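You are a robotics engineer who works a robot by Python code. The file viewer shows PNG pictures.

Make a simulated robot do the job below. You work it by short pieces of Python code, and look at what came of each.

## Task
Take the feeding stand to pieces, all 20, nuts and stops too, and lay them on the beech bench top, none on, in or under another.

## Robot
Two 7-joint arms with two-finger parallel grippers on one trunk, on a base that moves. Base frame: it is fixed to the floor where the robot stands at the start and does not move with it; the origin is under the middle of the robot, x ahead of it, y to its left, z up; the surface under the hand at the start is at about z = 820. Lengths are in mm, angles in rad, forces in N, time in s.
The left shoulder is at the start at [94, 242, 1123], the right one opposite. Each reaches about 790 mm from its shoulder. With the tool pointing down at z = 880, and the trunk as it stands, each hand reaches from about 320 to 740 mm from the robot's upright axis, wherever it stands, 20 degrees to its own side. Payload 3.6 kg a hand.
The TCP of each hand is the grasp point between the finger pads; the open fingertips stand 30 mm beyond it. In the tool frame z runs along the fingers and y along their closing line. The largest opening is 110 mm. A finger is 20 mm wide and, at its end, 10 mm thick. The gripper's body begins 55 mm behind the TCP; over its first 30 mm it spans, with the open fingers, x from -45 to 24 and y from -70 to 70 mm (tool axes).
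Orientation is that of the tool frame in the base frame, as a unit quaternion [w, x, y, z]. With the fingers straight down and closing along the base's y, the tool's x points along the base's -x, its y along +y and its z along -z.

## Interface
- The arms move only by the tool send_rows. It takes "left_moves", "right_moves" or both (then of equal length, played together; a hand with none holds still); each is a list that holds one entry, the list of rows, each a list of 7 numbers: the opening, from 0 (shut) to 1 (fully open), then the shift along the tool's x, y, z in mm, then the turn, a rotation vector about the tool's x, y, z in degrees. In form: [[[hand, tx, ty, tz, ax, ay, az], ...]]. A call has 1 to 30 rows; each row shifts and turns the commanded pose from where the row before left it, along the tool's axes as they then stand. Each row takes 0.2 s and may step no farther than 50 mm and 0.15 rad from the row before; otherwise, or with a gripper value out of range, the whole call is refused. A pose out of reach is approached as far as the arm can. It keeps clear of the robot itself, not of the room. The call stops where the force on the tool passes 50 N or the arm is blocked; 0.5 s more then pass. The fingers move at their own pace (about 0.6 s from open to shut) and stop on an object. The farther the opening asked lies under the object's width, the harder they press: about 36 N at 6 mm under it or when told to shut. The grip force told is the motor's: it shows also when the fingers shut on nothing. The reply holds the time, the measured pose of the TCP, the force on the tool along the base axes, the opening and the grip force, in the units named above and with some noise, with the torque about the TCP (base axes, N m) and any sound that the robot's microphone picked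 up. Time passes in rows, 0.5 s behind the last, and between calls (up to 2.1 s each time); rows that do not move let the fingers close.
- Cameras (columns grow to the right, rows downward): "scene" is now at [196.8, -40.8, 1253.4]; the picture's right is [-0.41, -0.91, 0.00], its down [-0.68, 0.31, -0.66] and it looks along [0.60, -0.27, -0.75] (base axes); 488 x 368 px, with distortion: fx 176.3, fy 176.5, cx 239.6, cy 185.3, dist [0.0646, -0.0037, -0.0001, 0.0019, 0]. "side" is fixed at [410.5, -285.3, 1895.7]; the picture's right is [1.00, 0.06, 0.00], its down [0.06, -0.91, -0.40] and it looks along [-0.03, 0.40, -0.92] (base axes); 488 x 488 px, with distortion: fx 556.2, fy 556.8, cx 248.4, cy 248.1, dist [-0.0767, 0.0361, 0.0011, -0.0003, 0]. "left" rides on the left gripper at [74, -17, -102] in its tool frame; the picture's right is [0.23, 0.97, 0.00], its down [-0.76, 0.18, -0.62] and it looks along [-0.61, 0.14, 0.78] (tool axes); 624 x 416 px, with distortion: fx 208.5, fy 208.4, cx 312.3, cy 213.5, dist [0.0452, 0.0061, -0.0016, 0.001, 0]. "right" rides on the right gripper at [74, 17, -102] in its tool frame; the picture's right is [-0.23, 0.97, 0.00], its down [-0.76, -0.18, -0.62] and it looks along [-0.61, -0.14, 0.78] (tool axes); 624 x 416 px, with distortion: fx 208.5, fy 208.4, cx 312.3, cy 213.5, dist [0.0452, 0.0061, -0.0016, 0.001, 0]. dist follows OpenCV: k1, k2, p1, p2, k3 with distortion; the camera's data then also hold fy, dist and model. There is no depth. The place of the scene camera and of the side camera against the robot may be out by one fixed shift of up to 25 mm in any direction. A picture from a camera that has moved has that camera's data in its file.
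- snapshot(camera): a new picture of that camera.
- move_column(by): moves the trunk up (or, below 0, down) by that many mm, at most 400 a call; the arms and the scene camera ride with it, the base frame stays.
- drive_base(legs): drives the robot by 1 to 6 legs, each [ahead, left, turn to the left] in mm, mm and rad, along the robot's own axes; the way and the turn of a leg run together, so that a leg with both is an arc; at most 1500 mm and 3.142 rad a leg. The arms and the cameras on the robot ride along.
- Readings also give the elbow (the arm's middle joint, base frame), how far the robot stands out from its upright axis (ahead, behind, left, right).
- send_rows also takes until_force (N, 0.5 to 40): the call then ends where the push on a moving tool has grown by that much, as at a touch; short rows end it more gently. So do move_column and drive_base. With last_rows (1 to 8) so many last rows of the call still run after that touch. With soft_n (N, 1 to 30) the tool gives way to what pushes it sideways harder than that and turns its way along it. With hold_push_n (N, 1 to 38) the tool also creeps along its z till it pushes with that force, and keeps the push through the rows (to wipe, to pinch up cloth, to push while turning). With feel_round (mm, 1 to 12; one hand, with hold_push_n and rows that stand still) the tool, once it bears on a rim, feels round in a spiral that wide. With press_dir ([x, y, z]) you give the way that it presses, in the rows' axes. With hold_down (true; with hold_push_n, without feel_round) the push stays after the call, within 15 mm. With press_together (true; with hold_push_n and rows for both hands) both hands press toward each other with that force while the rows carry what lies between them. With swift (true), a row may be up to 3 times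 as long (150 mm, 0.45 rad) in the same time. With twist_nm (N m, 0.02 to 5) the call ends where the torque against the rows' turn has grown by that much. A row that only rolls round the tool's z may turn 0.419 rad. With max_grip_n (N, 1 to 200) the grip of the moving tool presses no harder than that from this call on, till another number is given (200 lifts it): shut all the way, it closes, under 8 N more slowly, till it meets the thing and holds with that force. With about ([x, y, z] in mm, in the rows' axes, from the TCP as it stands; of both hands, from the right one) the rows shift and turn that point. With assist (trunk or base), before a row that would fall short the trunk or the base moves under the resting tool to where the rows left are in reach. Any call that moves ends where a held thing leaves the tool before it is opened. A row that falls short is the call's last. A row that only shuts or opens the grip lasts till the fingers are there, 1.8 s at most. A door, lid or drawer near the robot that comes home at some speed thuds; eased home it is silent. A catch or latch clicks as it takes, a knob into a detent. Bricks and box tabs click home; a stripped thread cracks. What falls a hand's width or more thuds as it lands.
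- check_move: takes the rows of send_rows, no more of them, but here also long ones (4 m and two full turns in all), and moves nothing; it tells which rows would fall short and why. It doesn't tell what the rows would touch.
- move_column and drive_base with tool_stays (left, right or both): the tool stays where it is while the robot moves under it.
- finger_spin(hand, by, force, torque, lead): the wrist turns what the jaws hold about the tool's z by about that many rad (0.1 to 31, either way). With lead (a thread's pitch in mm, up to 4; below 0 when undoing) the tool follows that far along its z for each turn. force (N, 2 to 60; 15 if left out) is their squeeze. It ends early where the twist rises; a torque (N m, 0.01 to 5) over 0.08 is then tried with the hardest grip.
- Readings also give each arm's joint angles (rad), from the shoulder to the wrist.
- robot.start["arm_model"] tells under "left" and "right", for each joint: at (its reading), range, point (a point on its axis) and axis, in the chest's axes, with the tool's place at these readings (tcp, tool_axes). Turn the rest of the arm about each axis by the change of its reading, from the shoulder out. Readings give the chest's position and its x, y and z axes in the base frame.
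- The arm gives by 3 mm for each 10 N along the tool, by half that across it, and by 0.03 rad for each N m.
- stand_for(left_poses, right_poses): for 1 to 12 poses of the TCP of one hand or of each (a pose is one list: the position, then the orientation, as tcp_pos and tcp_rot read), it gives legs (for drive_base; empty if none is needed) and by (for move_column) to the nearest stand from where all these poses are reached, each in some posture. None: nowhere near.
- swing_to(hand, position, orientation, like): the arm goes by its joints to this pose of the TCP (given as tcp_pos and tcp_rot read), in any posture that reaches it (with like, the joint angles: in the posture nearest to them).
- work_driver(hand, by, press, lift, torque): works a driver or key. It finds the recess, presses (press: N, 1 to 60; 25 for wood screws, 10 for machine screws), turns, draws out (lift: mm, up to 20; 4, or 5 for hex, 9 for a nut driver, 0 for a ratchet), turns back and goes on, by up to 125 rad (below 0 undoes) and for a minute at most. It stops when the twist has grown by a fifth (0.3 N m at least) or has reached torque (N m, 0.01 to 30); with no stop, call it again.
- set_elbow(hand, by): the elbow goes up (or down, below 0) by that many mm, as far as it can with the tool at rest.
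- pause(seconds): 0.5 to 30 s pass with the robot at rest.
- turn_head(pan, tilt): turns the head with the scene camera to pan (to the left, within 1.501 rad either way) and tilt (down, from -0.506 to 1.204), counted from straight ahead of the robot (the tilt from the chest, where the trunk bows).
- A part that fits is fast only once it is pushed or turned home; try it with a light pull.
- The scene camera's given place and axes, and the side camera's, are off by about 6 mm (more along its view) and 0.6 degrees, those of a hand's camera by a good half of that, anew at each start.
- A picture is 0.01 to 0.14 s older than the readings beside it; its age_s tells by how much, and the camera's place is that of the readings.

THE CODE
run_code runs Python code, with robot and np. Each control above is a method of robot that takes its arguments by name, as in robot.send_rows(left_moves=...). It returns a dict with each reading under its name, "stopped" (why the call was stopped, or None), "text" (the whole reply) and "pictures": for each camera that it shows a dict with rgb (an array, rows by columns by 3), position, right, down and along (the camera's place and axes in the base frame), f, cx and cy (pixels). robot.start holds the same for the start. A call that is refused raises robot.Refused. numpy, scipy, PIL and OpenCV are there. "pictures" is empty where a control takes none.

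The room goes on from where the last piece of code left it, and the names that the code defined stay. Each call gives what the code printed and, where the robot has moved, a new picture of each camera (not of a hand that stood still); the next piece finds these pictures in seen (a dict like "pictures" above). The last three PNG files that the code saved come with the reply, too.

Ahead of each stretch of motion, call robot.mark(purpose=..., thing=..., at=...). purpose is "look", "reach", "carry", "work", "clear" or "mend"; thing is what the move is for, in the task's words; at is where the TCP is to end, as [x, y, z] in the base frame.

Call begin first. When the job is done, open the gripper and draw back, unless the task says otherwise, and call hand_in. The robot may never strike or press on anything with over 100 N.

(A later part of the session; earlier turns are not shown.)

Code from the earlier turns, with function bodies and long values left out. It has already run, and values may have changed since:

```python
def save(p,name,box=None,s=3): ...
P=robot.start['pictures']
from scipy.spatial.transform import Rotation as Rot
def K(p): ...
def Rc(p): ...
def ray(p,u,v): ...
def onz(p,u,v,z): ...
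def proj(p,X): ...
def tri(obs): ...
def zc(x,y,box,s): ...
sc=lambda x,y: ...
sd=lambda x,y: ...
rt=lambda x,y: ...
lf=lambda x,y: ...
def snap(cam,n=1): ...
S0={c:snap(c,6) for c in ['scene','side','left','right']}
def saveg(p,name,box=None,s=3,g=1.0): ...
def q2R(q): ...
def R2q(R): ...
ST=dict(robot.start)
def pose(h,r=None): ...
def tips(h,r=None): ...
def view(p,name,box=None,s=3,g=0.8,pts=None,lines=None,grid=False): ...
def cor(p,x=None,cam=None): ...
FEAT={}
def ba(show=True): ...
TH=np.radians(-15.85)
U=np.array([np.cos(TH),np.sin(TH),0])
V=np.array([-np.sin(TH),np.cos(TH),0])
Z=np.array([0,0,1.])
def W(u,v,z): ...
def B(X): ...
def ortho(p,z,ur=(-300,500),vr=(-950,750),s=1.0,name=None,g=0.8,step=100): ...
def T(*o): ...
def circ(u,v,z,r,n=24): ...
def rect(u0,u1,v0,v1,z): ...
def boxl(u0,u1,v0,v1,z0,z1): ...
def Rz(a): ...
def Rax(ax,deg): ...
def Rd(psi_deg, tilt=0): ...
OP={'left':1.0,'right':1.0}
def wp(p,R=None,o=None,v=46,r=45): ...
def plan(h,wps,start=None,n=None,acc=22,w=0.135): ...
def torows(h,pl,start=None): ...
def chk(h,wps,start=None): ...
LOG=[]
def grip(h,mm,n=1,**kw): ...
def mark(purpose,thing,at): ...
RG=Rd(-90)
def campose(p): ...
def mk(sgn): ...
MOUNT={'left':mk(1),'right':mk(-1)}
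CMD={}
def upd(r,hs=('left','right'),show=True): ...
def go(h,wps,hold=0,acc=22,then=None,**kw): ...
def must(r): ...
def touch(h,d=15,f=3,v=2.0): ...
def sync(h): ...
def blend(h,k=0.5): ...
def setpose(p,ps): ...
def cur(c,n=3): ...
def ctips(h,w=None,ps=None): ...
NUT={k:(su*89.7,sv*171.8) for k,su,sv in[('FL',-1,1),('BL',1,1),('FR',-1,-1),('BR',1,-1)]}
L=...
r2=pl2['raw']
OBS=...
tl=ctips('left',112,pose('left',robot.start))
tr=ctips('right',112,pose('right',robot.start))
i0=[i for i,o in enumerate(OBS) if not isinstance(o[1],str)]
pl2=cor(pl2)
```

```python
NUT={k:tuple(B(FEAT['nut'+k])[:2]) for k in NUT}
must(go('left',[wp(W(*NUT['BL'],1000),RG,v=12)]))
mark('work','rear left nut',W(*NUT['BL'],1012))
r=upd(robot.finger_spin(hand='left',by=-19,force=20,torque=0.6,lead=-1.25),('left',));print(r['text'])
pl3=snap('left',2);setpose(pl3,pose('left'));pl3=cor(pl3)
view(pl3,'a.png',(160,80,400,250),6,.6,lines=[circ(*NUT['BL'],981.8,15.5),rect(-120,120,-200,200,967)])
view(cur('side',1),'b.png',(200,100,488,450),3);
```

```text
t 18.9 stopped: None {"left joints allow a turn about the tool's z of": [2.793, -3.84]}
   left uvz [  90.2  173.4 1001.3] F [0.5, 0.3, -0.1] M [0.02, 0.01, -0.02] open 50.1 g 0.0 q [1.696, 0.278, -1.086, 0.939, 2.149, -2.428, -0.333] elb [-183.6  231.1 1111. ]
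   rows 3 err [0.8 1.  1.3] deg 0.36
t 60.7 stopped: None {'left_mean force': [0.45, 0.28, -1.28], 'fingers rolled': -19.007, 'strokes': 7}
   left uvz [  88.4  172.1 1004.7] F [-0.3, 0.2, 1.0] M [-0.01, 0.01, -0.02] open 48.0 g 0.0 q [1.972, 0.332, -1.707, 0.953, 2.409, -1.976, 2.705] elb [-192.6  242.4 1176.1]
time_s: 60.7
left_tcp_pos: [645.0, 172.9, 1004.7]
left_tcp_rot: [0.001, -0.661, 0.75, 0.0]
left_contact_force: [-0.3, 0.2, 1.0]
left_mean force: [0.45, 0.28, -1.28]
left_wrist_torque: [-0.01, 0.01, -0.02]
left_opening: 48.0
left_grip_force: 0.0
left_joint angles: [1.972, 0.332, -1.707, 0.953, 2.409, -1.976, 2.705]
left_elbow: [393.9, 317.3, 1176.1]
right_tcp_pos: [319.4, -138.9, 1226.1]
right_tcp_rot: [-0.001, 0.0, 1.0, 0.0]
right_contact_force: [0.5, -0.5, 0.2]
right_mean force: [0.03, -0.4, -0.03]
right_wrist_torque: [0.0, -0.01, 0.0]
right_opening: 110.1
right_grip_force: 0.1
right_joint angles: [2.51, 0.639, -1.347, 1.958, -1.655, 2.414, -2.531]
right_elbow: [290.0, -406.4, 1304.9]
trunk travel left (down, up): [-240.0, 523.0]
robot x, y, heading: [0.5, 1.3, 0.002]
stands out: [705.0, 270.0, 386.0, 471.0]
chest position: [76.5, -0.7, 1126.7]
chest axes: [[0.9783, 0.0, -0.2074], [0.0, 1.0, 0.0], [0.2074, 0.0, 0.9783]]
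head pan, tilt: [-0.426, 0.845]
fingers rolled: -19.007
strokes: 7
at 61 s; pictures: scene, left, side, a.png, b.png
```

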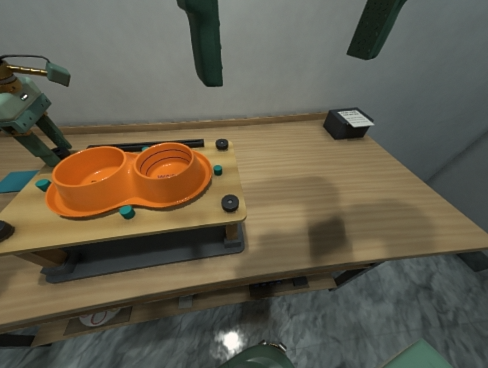

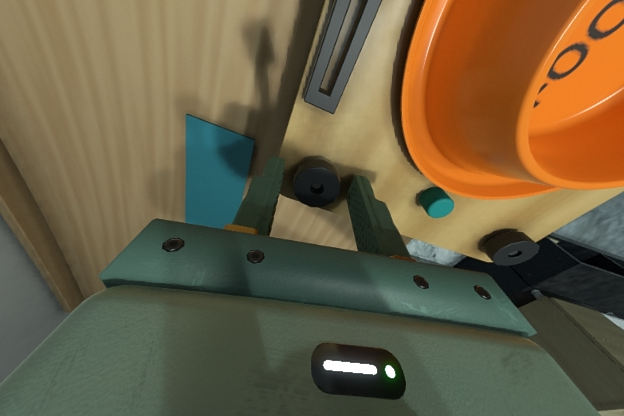

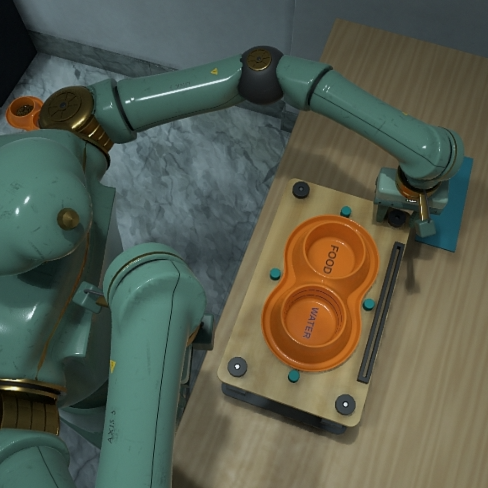

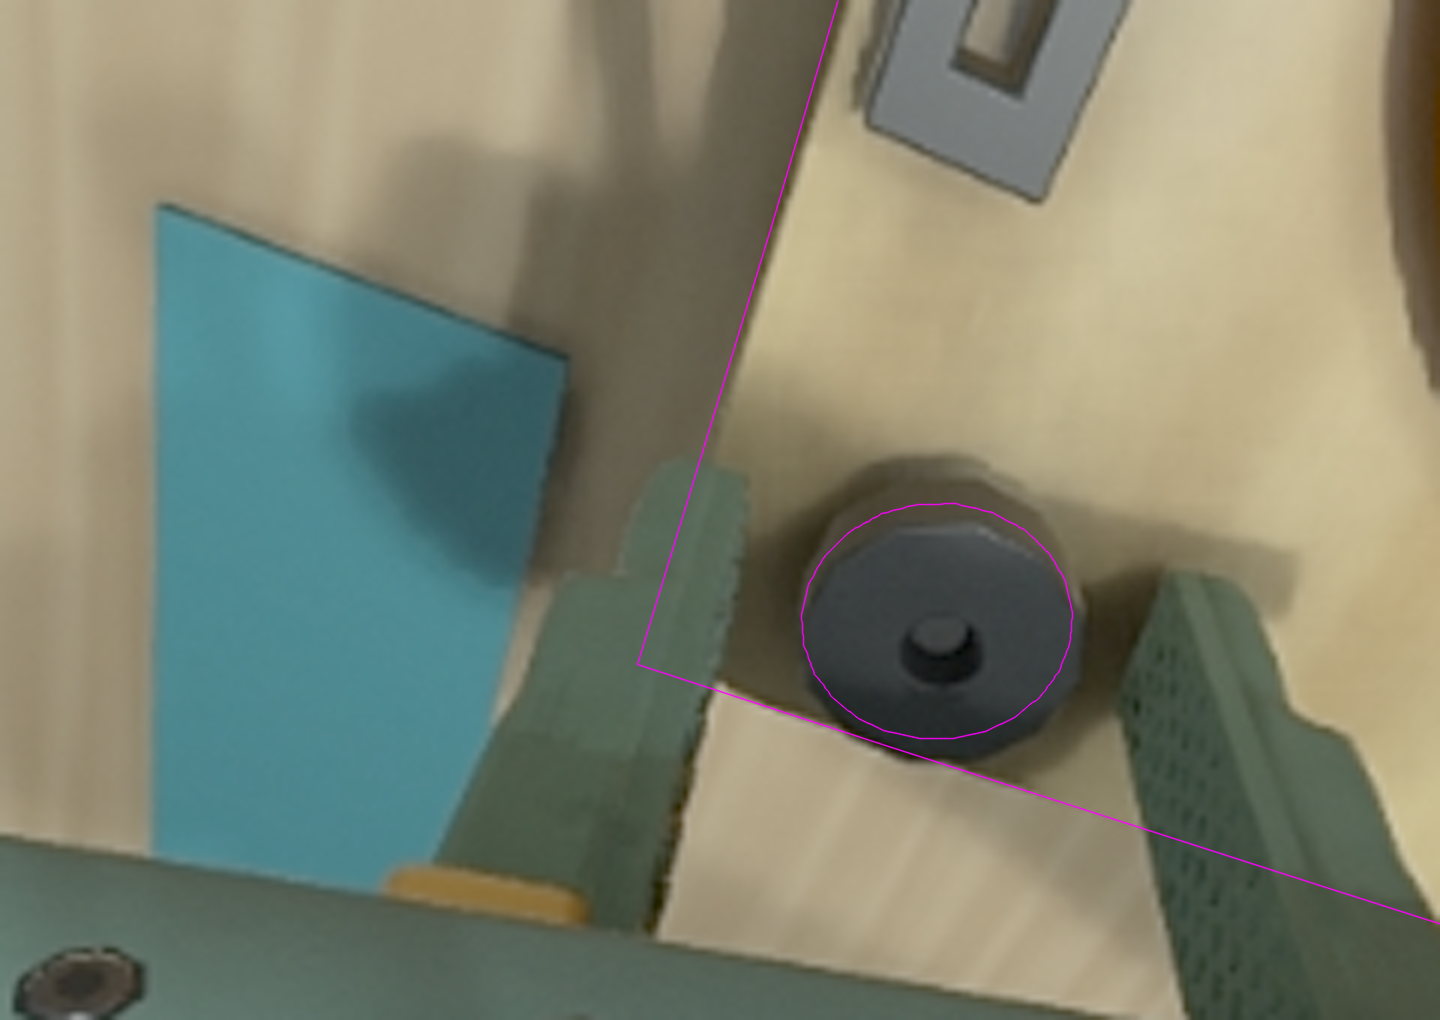

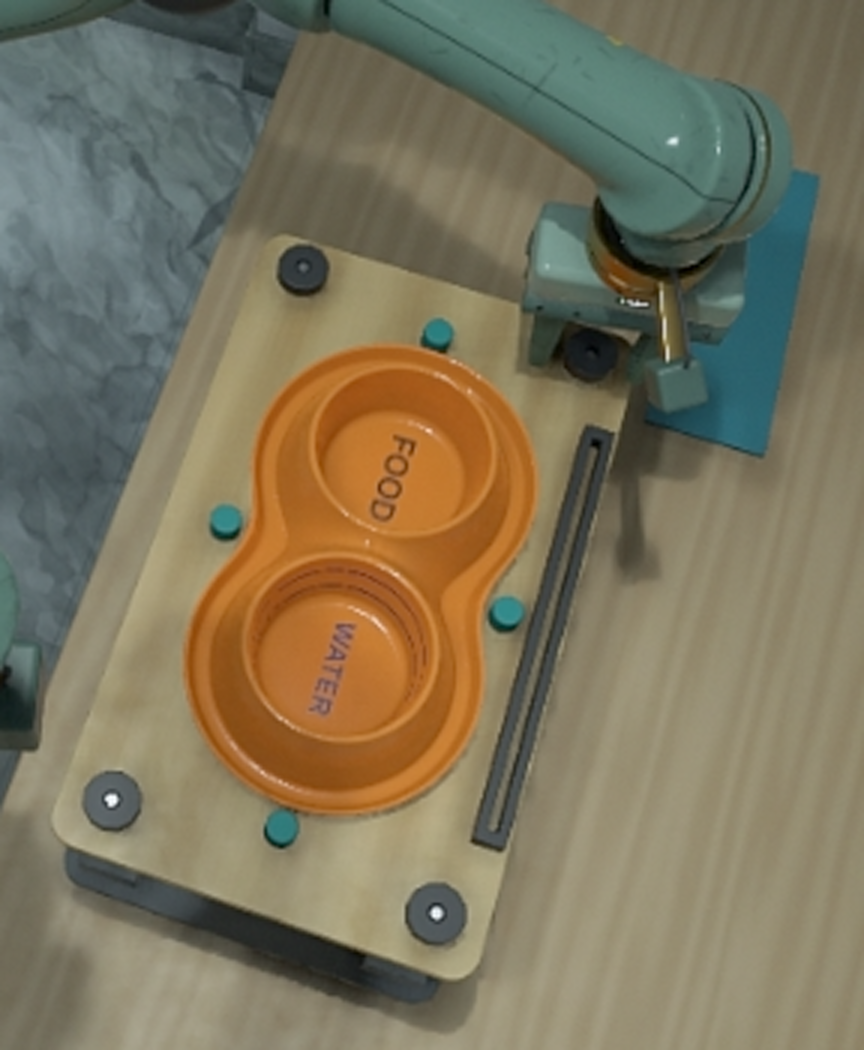

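```python
def zon(p,u,v,xy):
    o,d=ray(p,u,v);t=((xy[:2]-o[:2])@d[:2])/(d[:2]@d[:2]);return B(o+t*d)
print(zon(pl3,*zc(941,650,(160,80),6),W(*NUT['BL'],0)),zon(pl3,*zc(939,628,(160,80),6),W(*NUT['BL'],0)))
r=upd(robot.finger_spin(hand='left',by=-31,force=20,torque=0.6,lead=-1.25),('left',))
sync('left');pl3=cur('left',2)
view(pl3,'a.png',(160,80,400,250),5,.6,lines=[circ(*NUT['BL'],981.8,15.5),rect(-120,120,-200,200,967)]);
```

```text
[ 89.  172.2 986.4] [ 89.1 172.3 981.6]
t 78.2 stopped: it has come off its thread and is still held {'fingers rolled': -6.458, 'strokes': 3}
   left uvz [  89.3  173.8 1011.2] F [-0.3, -0.7, -0.4] M [0.01, -0.04, -0.01] open 31.3 g 17.2 q [2.002, 0.323, -1.752, 0.941, 2.443, -1.957, 2.857] elb [-191.3  241.1 1186.8]
at 78 s; pictures: scene, left, side, a.png
```

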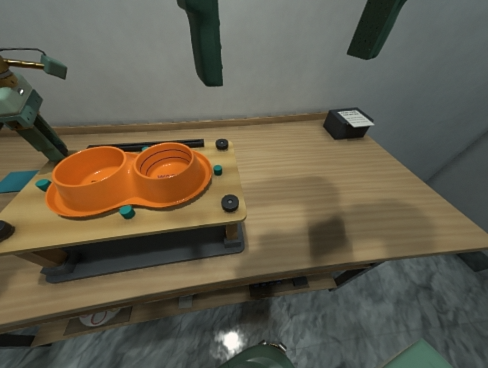

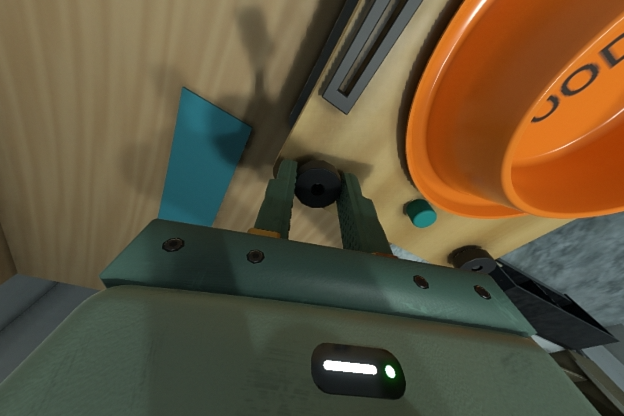

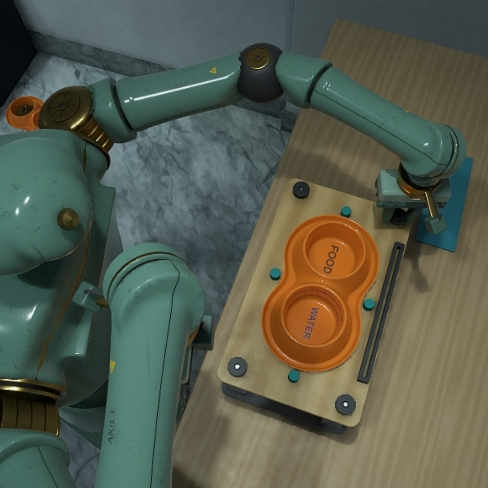

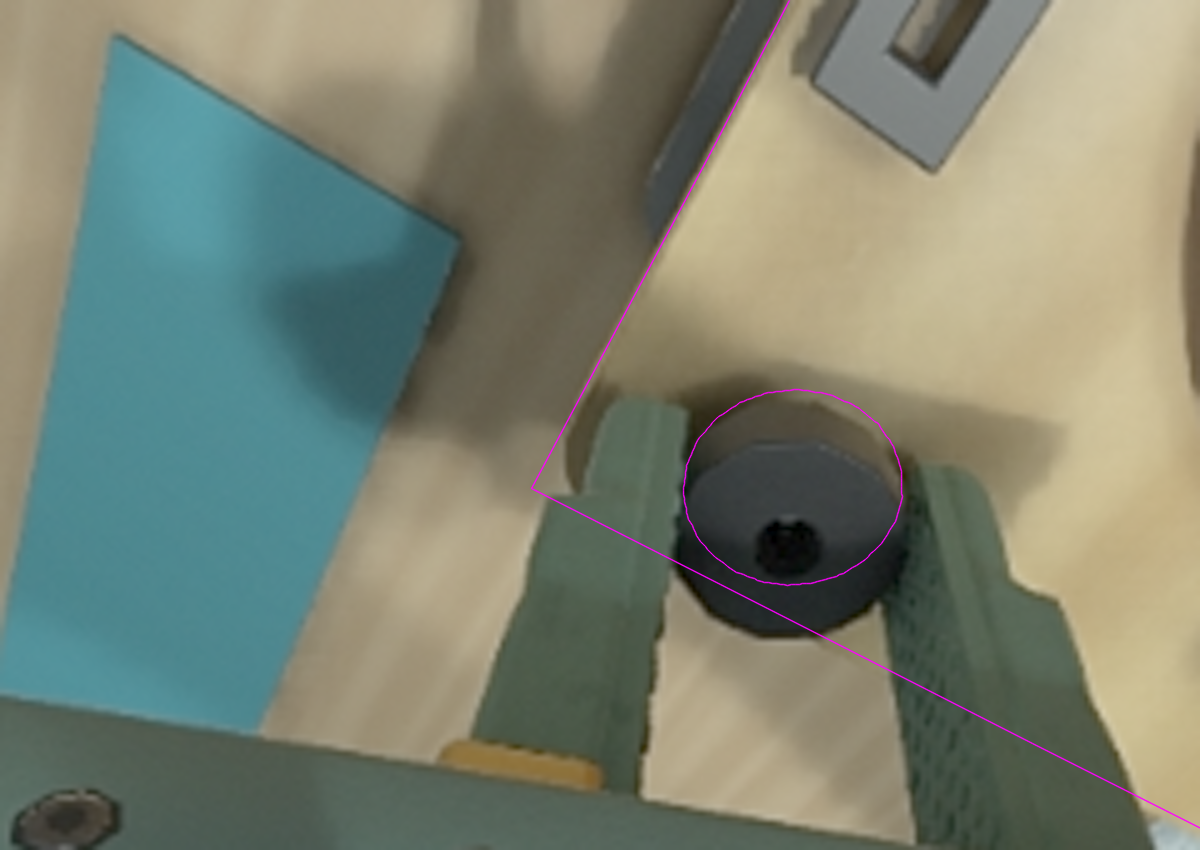

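```python
OP['left']=0.0
p,R=CMD['left']
print('nut top',zon(pl3,*zc(789,545,(160,80),5),p), 'yaw',np.degrees(np.arctan2(-R[1,0],-R[0,0])-TH))
mark('carry','rear left nut',W(40,305,852))
must(go('left',[wp(p+Z*25,v=12,r=10),wp(W(40,305,1025),Rd(25),r=40),wp(W(40,305,861),Rd(15))],max_grip_n=20))
touch('left',16,3)
view(cur('side',2),'a.png',(360,180,440,260),10)
view(cur('left',2),'b.png',None,2.4,.6);
```

```text
nut top [ 89.3 173.8 993.6] yaw 108.44285483792595
t 82.6 stopped: None {"left joints allow a turn about the tool's z of": [4.014, -2.094]}
   left uvz [ 40.5 304.5 860.8] F [-0.5, -0.9, 0.1] M [-0.01, 0.03, -0.01] open 31.3 g 17.7 q [1.527, 0.616, -1.319, 1.037, 1.95, -1.888, 0.993] elb [-251.3  310.8 1062.2]
   rows 19 err [ 0.5 -0.5 -0.2] deg 0.41
t 84.6 stopped: stopped in row 8 (left hand): the force on the tool changed by as much as was asked; the commanded pose now lies on the row's line, as far along as the tool got {"left joints allow a turn about the tool's z of": [4.014, -2.094], 'stopped in row 8 (left hand)': "the force on the tool changed by as much as was asked; the commanded pose now lies on the row's line, as far along as the tool got"}
   left uvz [ 40.5 302.8 852.5] F [0.1, -0.1, 1.1] M [0.02, 0.0, 0.04] open 31.3 g 17.4 q [1.511, 0.611, -1.316, 1.028, 1.932, -1.868, 0.981] elb [-247.7  307.5 1058.7]
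   rows 9 err [ 0.5 -2.2  7.5] deg 0.53
at 85 s; pictures: scene, left, side, a.png, b.png
```

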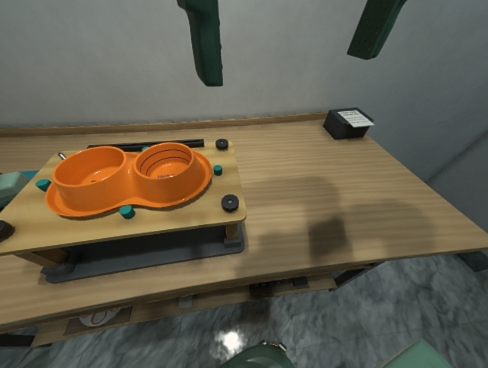

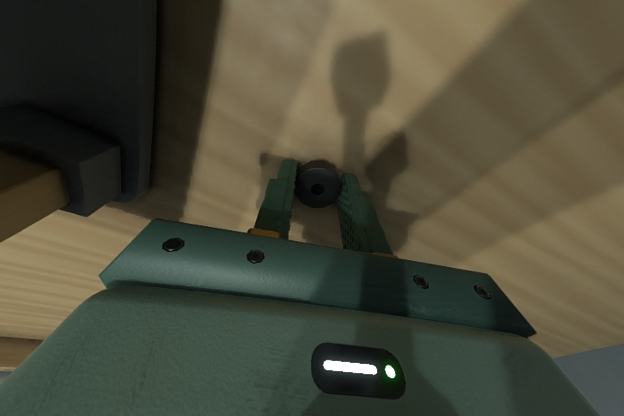

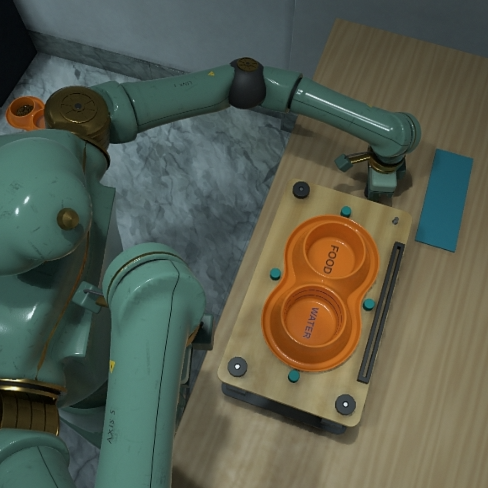

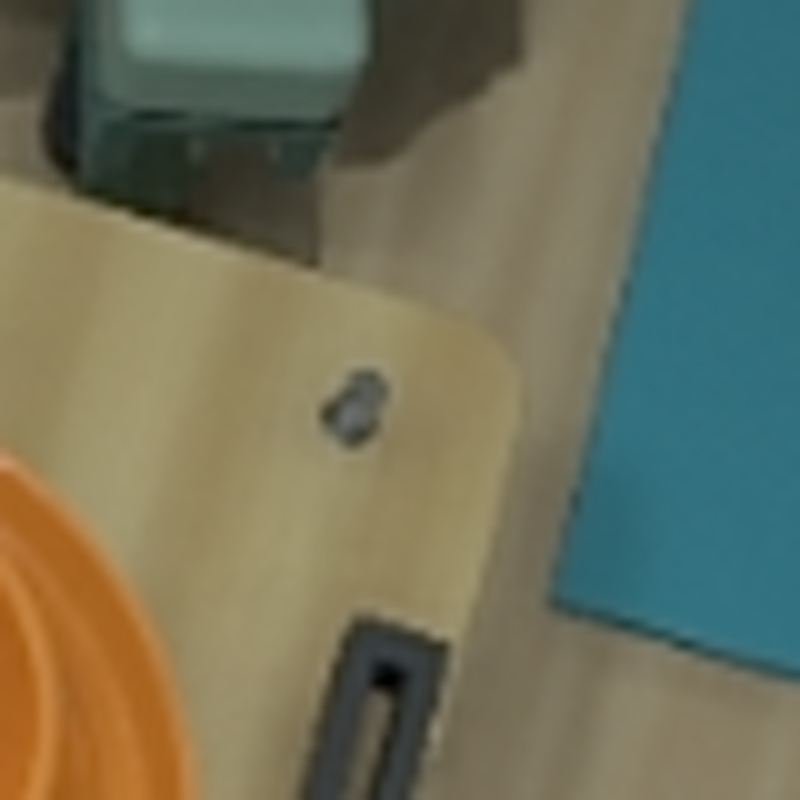

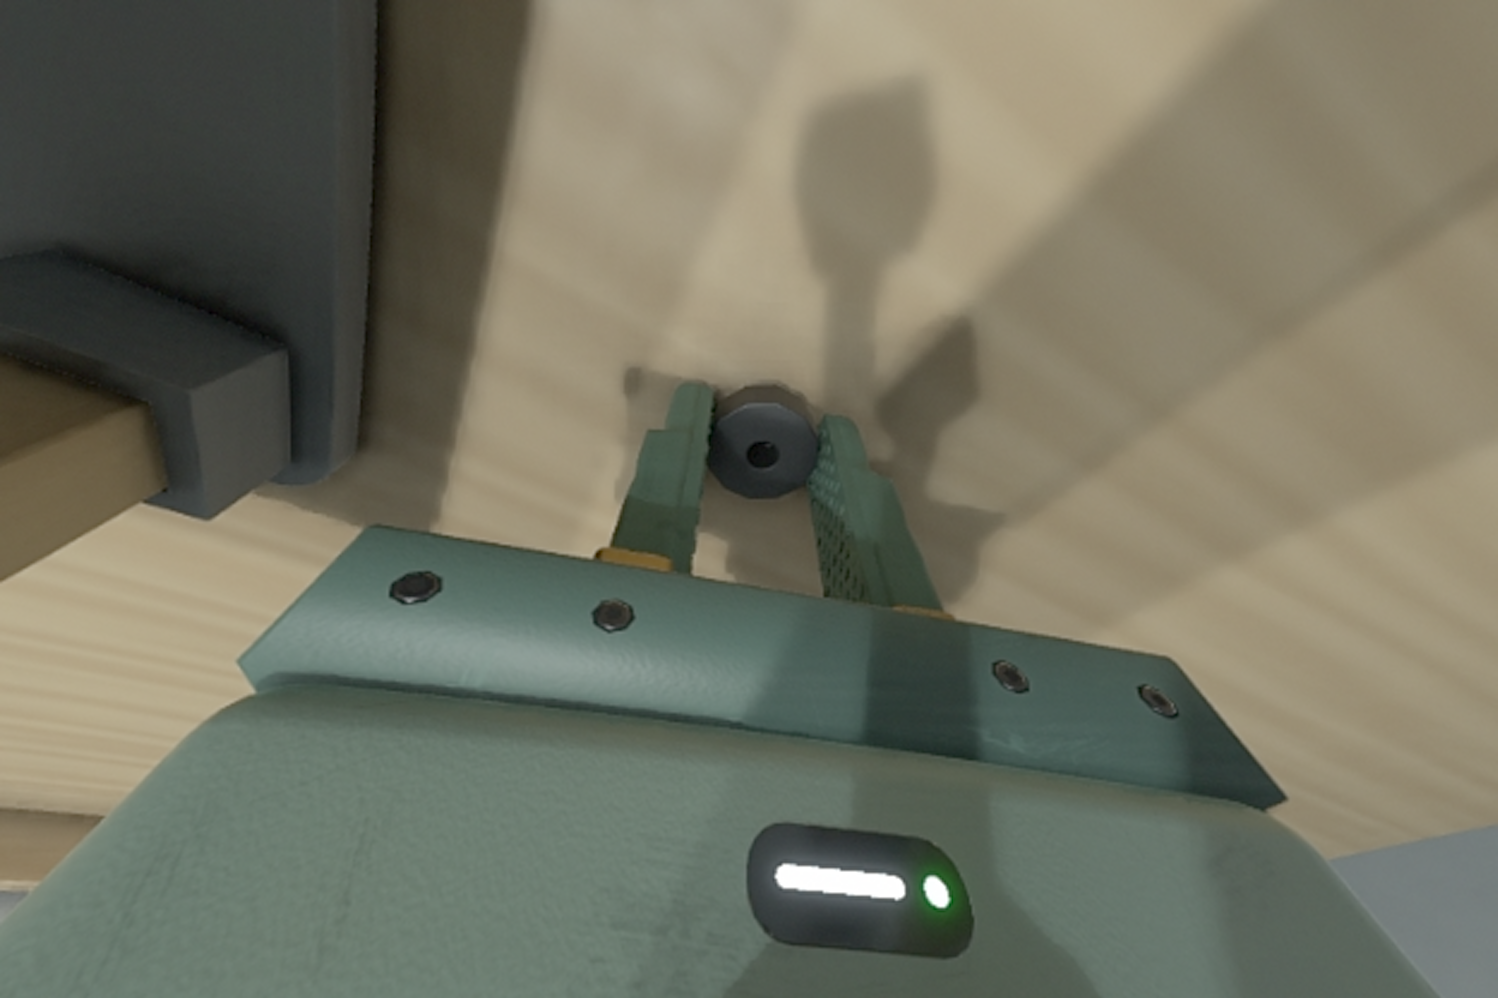

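```python
def upd(r,hs=('left','right'),show=True):
    for k,v in r.items():
        if k!='pictures': ST[k]=v
    LOG.append({k:v for k,v in r.items() if k!='pictures'})
    if show:
        ex={k:v for k,v in r.items() if k not in robot.start and not k.startswith('stopped') and not(('mean force' in k or 'allow' in k) and not any(k.startswith(h) for h in hs))}
        print('t',r.get('time_s'),'stopped:',r['stopped'],ex or '')
        for h in hs: print('  ',h,'uvz',B(ST[h+'_tcp_pos']),'F',ST[h+'_contact_force'],'M',ST[h+'_wrist_torque'],'open',ST[h+'_opening'],'g',ST[h+'_grip_force'],'q',ST[h+'_joint angles'],'elb',B(ST[h+'_elbow']))
    return r
p,R=CMD['left']
mark('clear','rear left nut',p)
grip('left',50);blend('left')
mark('reach','front left nut',W(*NUT['FL'],1000))
must(go('left',[wp(W(35,310,975),r=40),wp(W(-10,280,1050),Rd(-25),r=50),wp(W(*NUT['FL'],1050),Rd(-105),r=20),wp(W(*NUT['FL'],1022),Rd(-112),v=15)]))
pl4=cur('left');view(pl4,'a.png',(230,110,400,240),8,.6,pts=ctips('left',52),lines=[circ(*NUT['FL'],981.8,r) for r in (16,3.5)]);
```

```text
t 85.1 stopped: None {'left_mean force': [0.15, 0.26, 0.66], "left joints allow a turn about the tool's z of": [4.014, -2.094]}
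   left uvz [ 40.1 303.  852.8] F [0.1, 0.1, 0.0] M [-0.03, -0.03, -0.02] open 50.1 g 0.1 q [1.513, 0.613, -1.318, 1.031, 1.934, -1.869, 0.983] elb [-250.9  308.2 1058.1]
t 90.0 stopped: None {"left joints allow a turn about the tool's z of": [3.142, -4.014]}
   left uvz [ -89.2  174.4 1022.6] F [-1.0, -0.2, -0.3] M [-0.01, 0.01, 0.02] open 50.1 g 0.0 q [1.744, 0.836, -1.234, 1.93, 2.562, -2.388, -0.23] elb [-302.6  354.2 1125.4]
   rows 22 err [0.8 1.3 0.6] deg 0.19
at 90 s; pictures: scene, left, side, a.png
```

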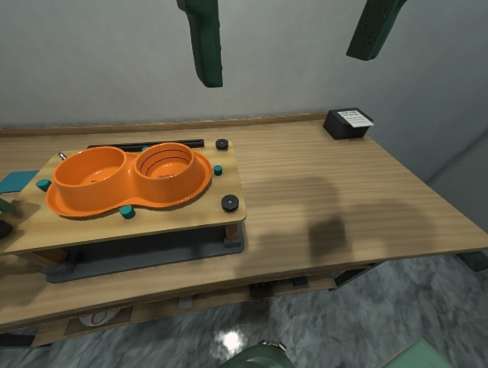

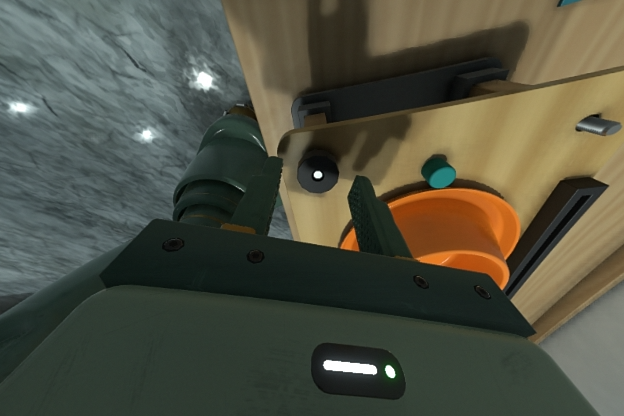

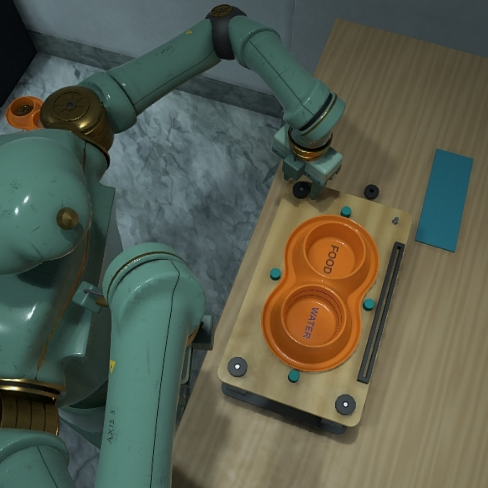

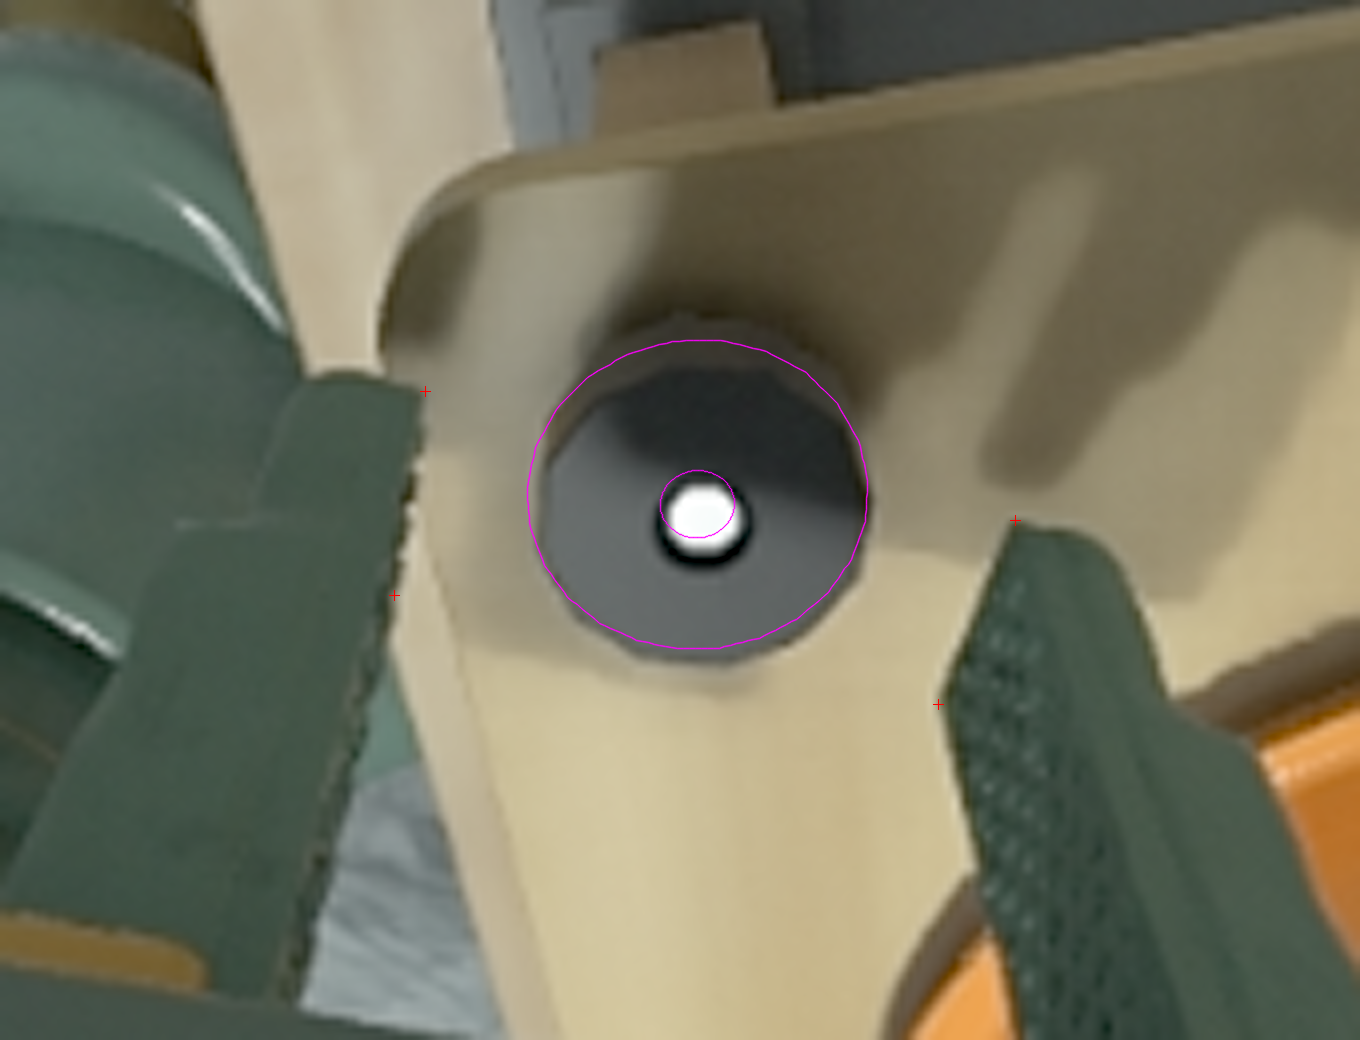

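```python
X=onz(pl4,*zc(704,519,(230,110),8),981.8);print(B(X))
must(go('left',[wp([X[0],X[1],1000],v=12)]))
mark('work','front left nut',[X[0],X[1],1011])
r=upd(robot.finger_spin(hand='left',by=-31,force=20,torque=0.6,lead=-1.5),('left',))
sync('left');pl3=cur('left',2)
view(pl3,'a.png',(160,80,400,250),5,.6,lines=[circ(*NUT['FL'],981.8,15.5),rect(-120,120,-200,200,967)]);
```

```text
[-89.6 171.4 981.8]
t 90.8 stopped: None {"left joints allow a turn about the tool's z of": [3.142, -4.014]}
   left uvz [ -90.4  172.6 1000.7] F [-0.1, 0.0, -0.3] M [-0.01, 0.01, 0.0] open 50.1 g 0.2 q [1.676, 0.838, -1.218, 1.946, 2.487, -2.356, -0.251] elb [-297.4  355.9 1110.4]
   rows 3 err [-0.8  1.2  0.7] deg 0.17
t 143.8 stopped: it has come off its thread and is still held {'fingers rolled': -25.656, 'strokes': 9}
   left uvz [ -89.3  173.8 1011.6] F [0.8, 0.2, 0.3] M [0.0, -0.02, 0.02] open 30.3 g 17.6 q [2.466, 0.747, -2.201, 1.932, 2.459, -1.566, 2.889] elb [-322.3  328.2 1265.5]
at 144 s; pictures: scene, left, side, a.png
```

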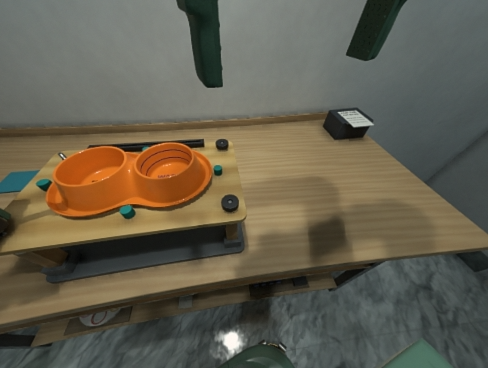

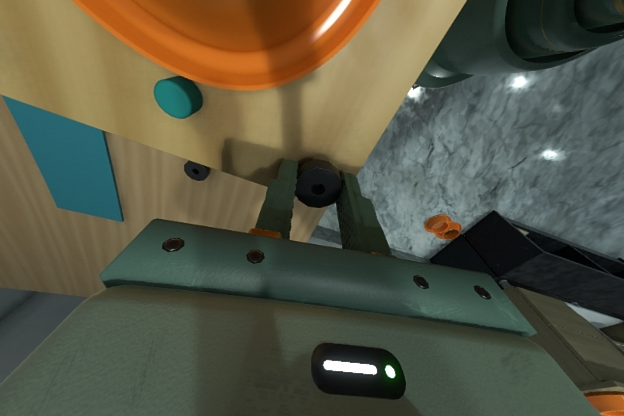

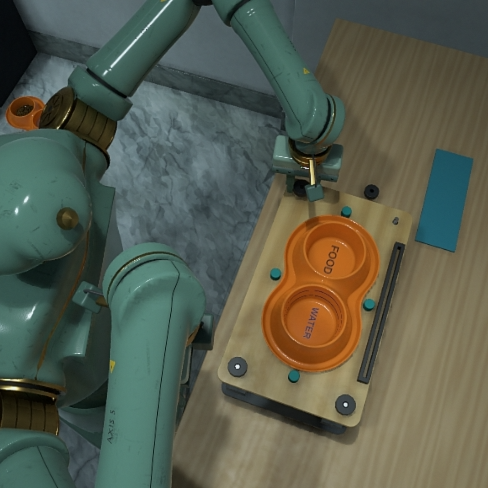

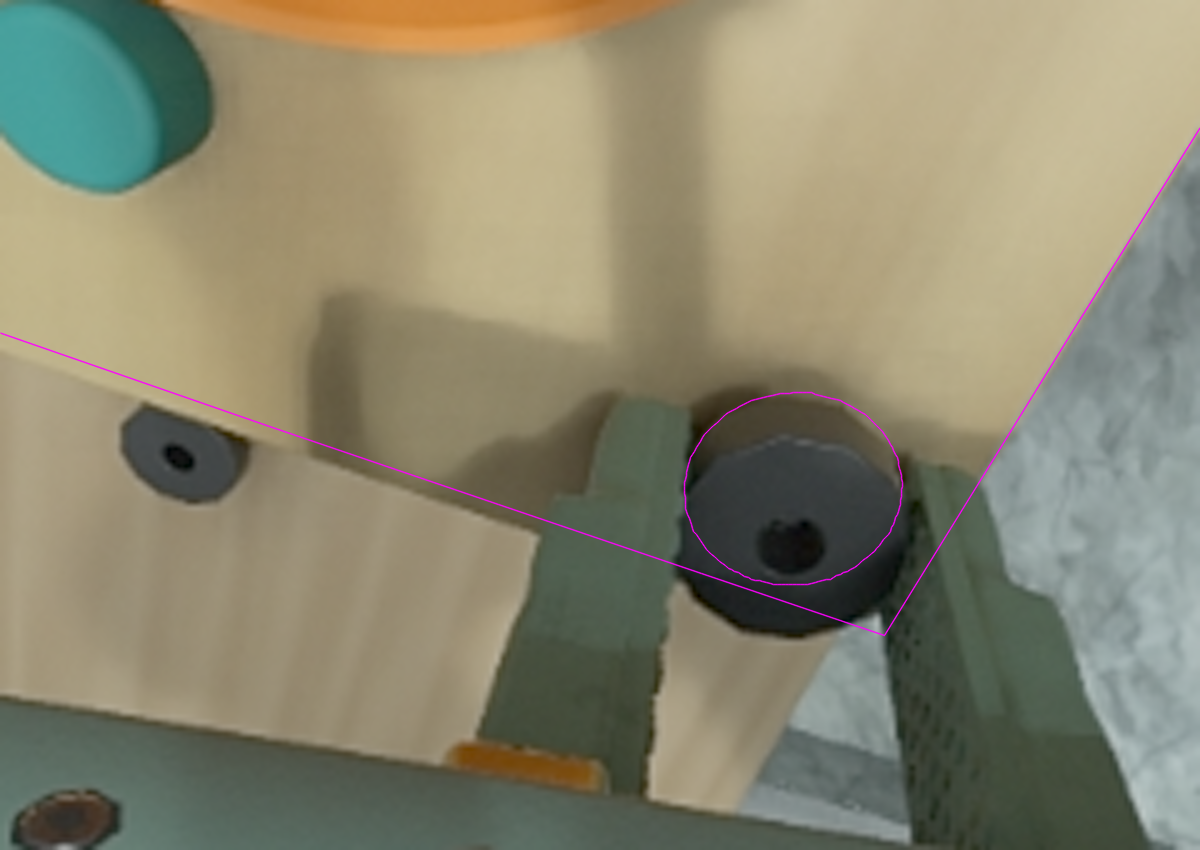

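```python
OP['left']=0.0
p,R=CMD['left']
mark('carry','front left nut',W(40,362,852))
must(go('left',[wp(p+Z*25,v=12,r=10),wp(W(30,350,1020),Rd(55),r=70),wp(W(40,362,857),Rd(45))],max_grip_n=20))
r=touch('left',10,3);assert r['stopped'] and abs(ST['left_tcp_pos'][2]-852.5)<3
mark('clear','front left nut',W(25,320,1010))
grip('left',44);blend('left')
must(go('left',[wp(W(40,362,930),r=50),wp(W(25,320,1010),Rd(20))]))
RB=Rd(0,20)
GB=W(0,0,999)-RB[:,2]*27
print(B(GB))
mark('reach','bowl',GB)
must(go('right',[wp(GB+Z*80-U*10,RB,60,r=40),wp(GB,v=22)]))
pr1=cur('right');view(pr1,'a.png',(120,40,520,260),4,.7,pts=ctips('right',62),lines=[circ(0,s*60,1017,50) for s in(1,-1)]+[circ(s*83,0.3,983.5,8.7) for s in(1,-1)]);
```

```text
t 146.8 stopped: None {"left joints allow a turn about the tool's z of": [4.189, -1.92]}
   left uvz [ 39.1 359.6 857.2] F [0.2, 0.8, -0.1] M [-0.01, -0.02, -0.01] open 30.3 g 17.6 q [1.772, 0.59, -1.911, 0.812, 2.274, -1.576, 1.168] elb [-239.8  310.3 1110.9]
   rows 13 err [-0.9 -2.4  0.2] deg 0.31
t 148.3 stopped: stopped in row 5 (left hand): the force on the tool changed by as much as was asked; the commanded pose now lies on the row's line, as far along as the tool got {"left joints allow a turn about the tool's z of": [4.189, -1.92]}
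   left uvz [ 39.5 361.5 852.4] F [-0.1, -0.2, -0.1] M [0.0, 0.0, -0.03] open 30.3 g 18.5 q [1.759, 0.586, -1.904, 0.798, 2.267, -1.569, 1.159] elb [-237.1  306.7 1107.9]
   rows 6 err [-0.5 -0.5  5.4] deg 0.29
t 148.8 stopped: None {'left_mean force': [0.27, 0.13, 0.09], "left joints allow a turn about the tool's z of": [4.189, -1.92]}
   left uvz [ 40. 362. 851.] F [-0.6, -0.3, 0.0] M [0.0, -0.02, -0.01] open 44.3 g 0.0 q [1.758, 0.585, -1.904, 0.798, 2.267, -1.567, 1.161] elb [-236.4  308.7 1109.8]
t 150.8 stopped: None {"left joints allow a turn about the tool's z of": [4.538, -2.269]}
   left uvz [  23.8  318.1 1009.1] F [-0.5, -0.1, 0.8] M [0.01, 0.04, 0.02] open 44.3 g 0.1 q [2.056, 0.684, -1.841, 1.112, 2.421, -1.923, 1.087] elb [-269.2  326.9 1188.3]
   rows 8 err [-1.2 -1.9 -0.9] deg 0.59
[  -9.2   -0.  1024.4]
t 154.2 stopped: None {"right joints allow a turn about the tool's z of": [5.236, -1.047]}
   right uvz [  -8.4    0.4 1025.7] F [0.6, 1.4, 0.8] M [-0.03, 0.0, 0.02] open 59.9 g 0.0 q [2.101, 0.066, -1.676, 1.593, -2.197, 1.89, -1.958] elb [ -44.4 -287.  1219.4]
   rows 12 err [0.8 0.4 1.3] deg 0.24
at 154 s; pictures: scene, right, left, side, a.png
```

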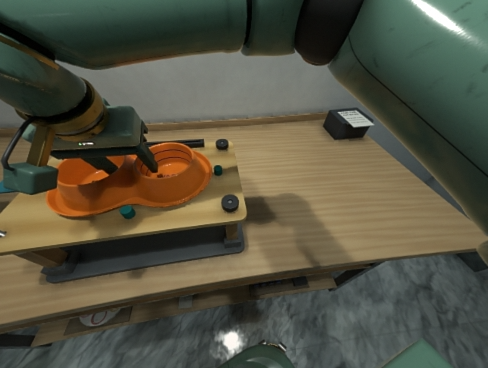

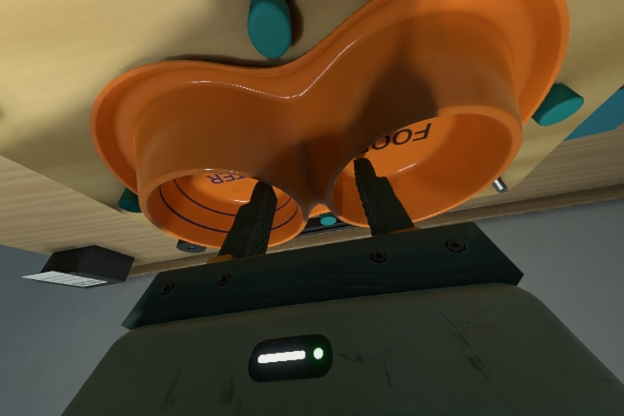

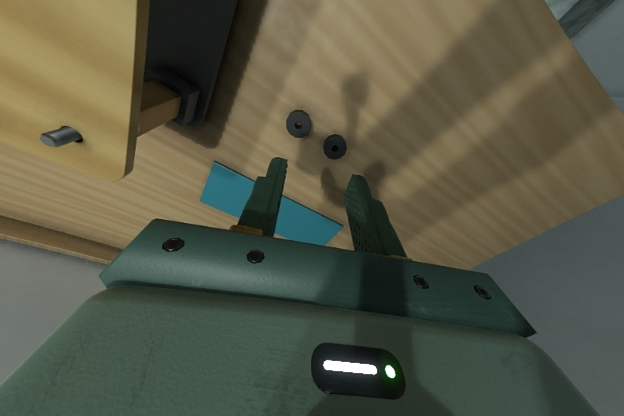

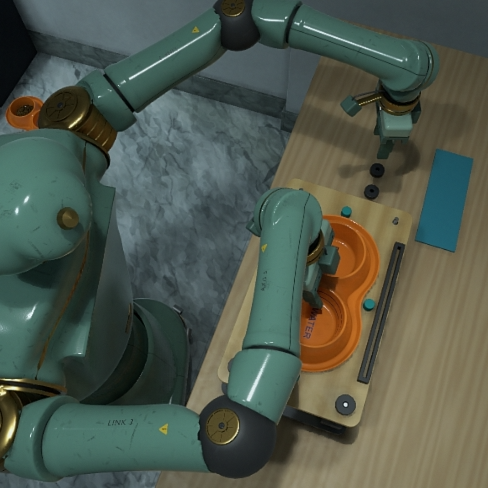

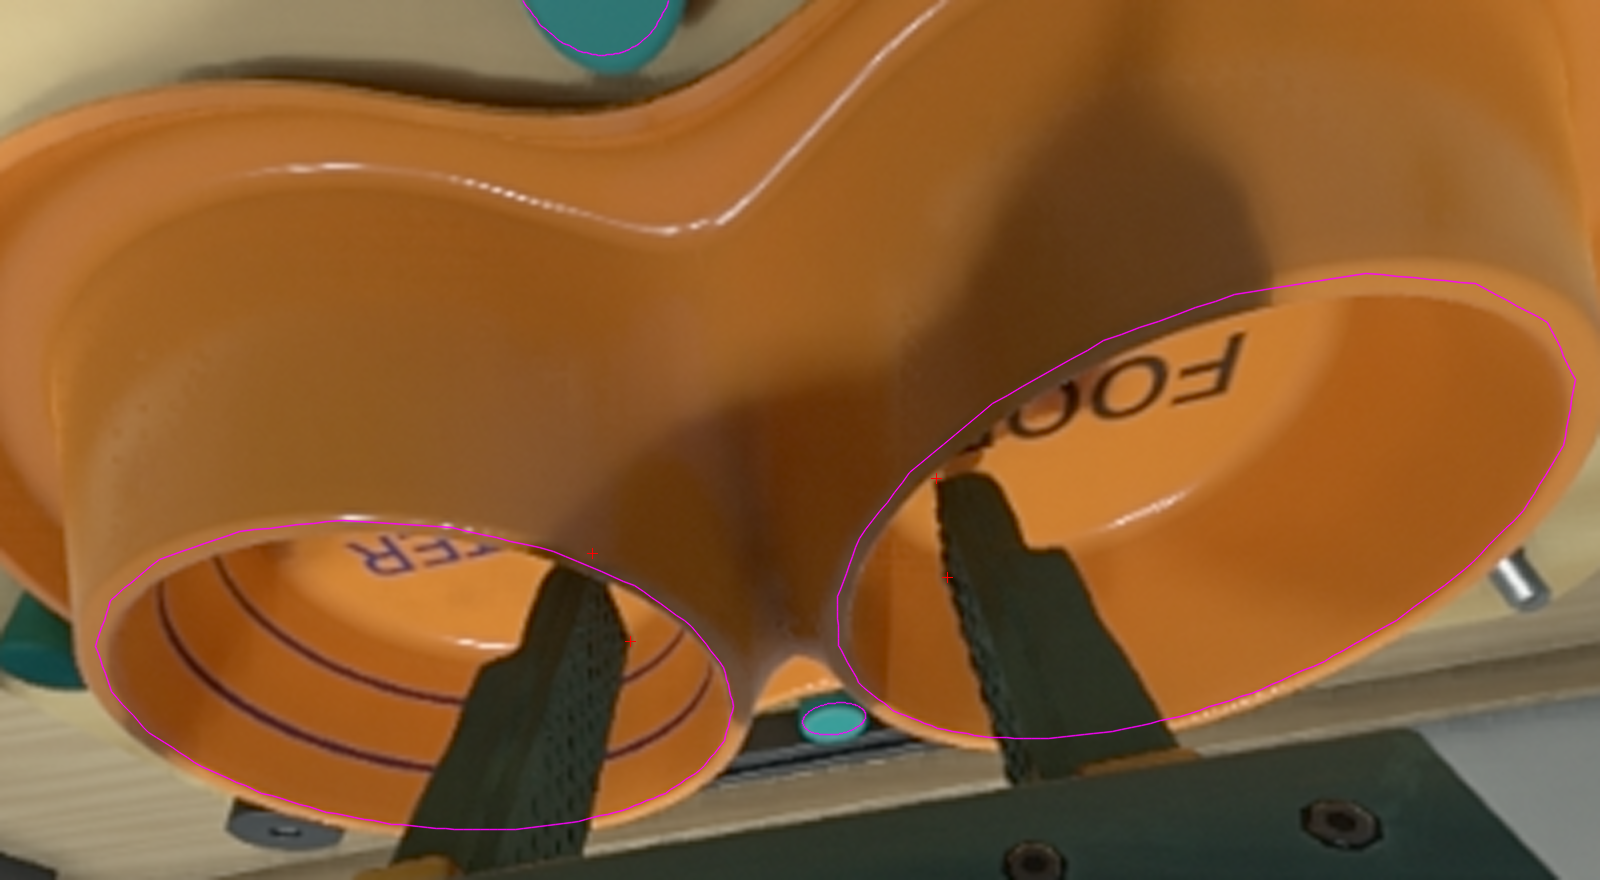

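```python
grip('right',0,1,max_grip_n=32);blend('right',0.3)
p,R=CMD['right'];zB=p[2]
mark('carry','bowl',W(275,-430,zB-147))
go('right',[wp(p+Z*45,v=14)],hold=2)
view(cur('scene',2),'a.png',(0,90,280,260),5,.7);
```

```text
t 155.5 stopped: None {'right_mean force': [-0.02, -0.08, 0.61], "right joints allow a turn about the tool's z of": [5.236, -1.047]}
   right uvz [  -8.     0.5 1025.9] F [-0.2, -0.6, 2.1] M [0.0, 0.01, 0.03] open 34.5 g 31.9 q [2.101, 0.065, -1.677, 1.588, -2.194, 1.888, -1.963] elb [ -44.4 -287.  1219.4]
t 156.8 stopped: None {'right_mean force': [-0.21, -0.23, -0.72], "right joints allow a turn about the tool's z of": [5.411, -1.047]}
   right uvz [  -9.5    0.2 1070.7] F [-0.6, 0.2, -0.5] M [0.0, 0.0, -0.01] open 34.5 g 31.4 q [2.171, 0.061, -1.63, 1.539, -2.161, 1.963, -2.051] elb [ -52.7 -289.8 1244.4]
   rows 6 err [-0.7  0.   0.9] deg 0.11
at 157 s; pictures: scene, right, side, a.png
```

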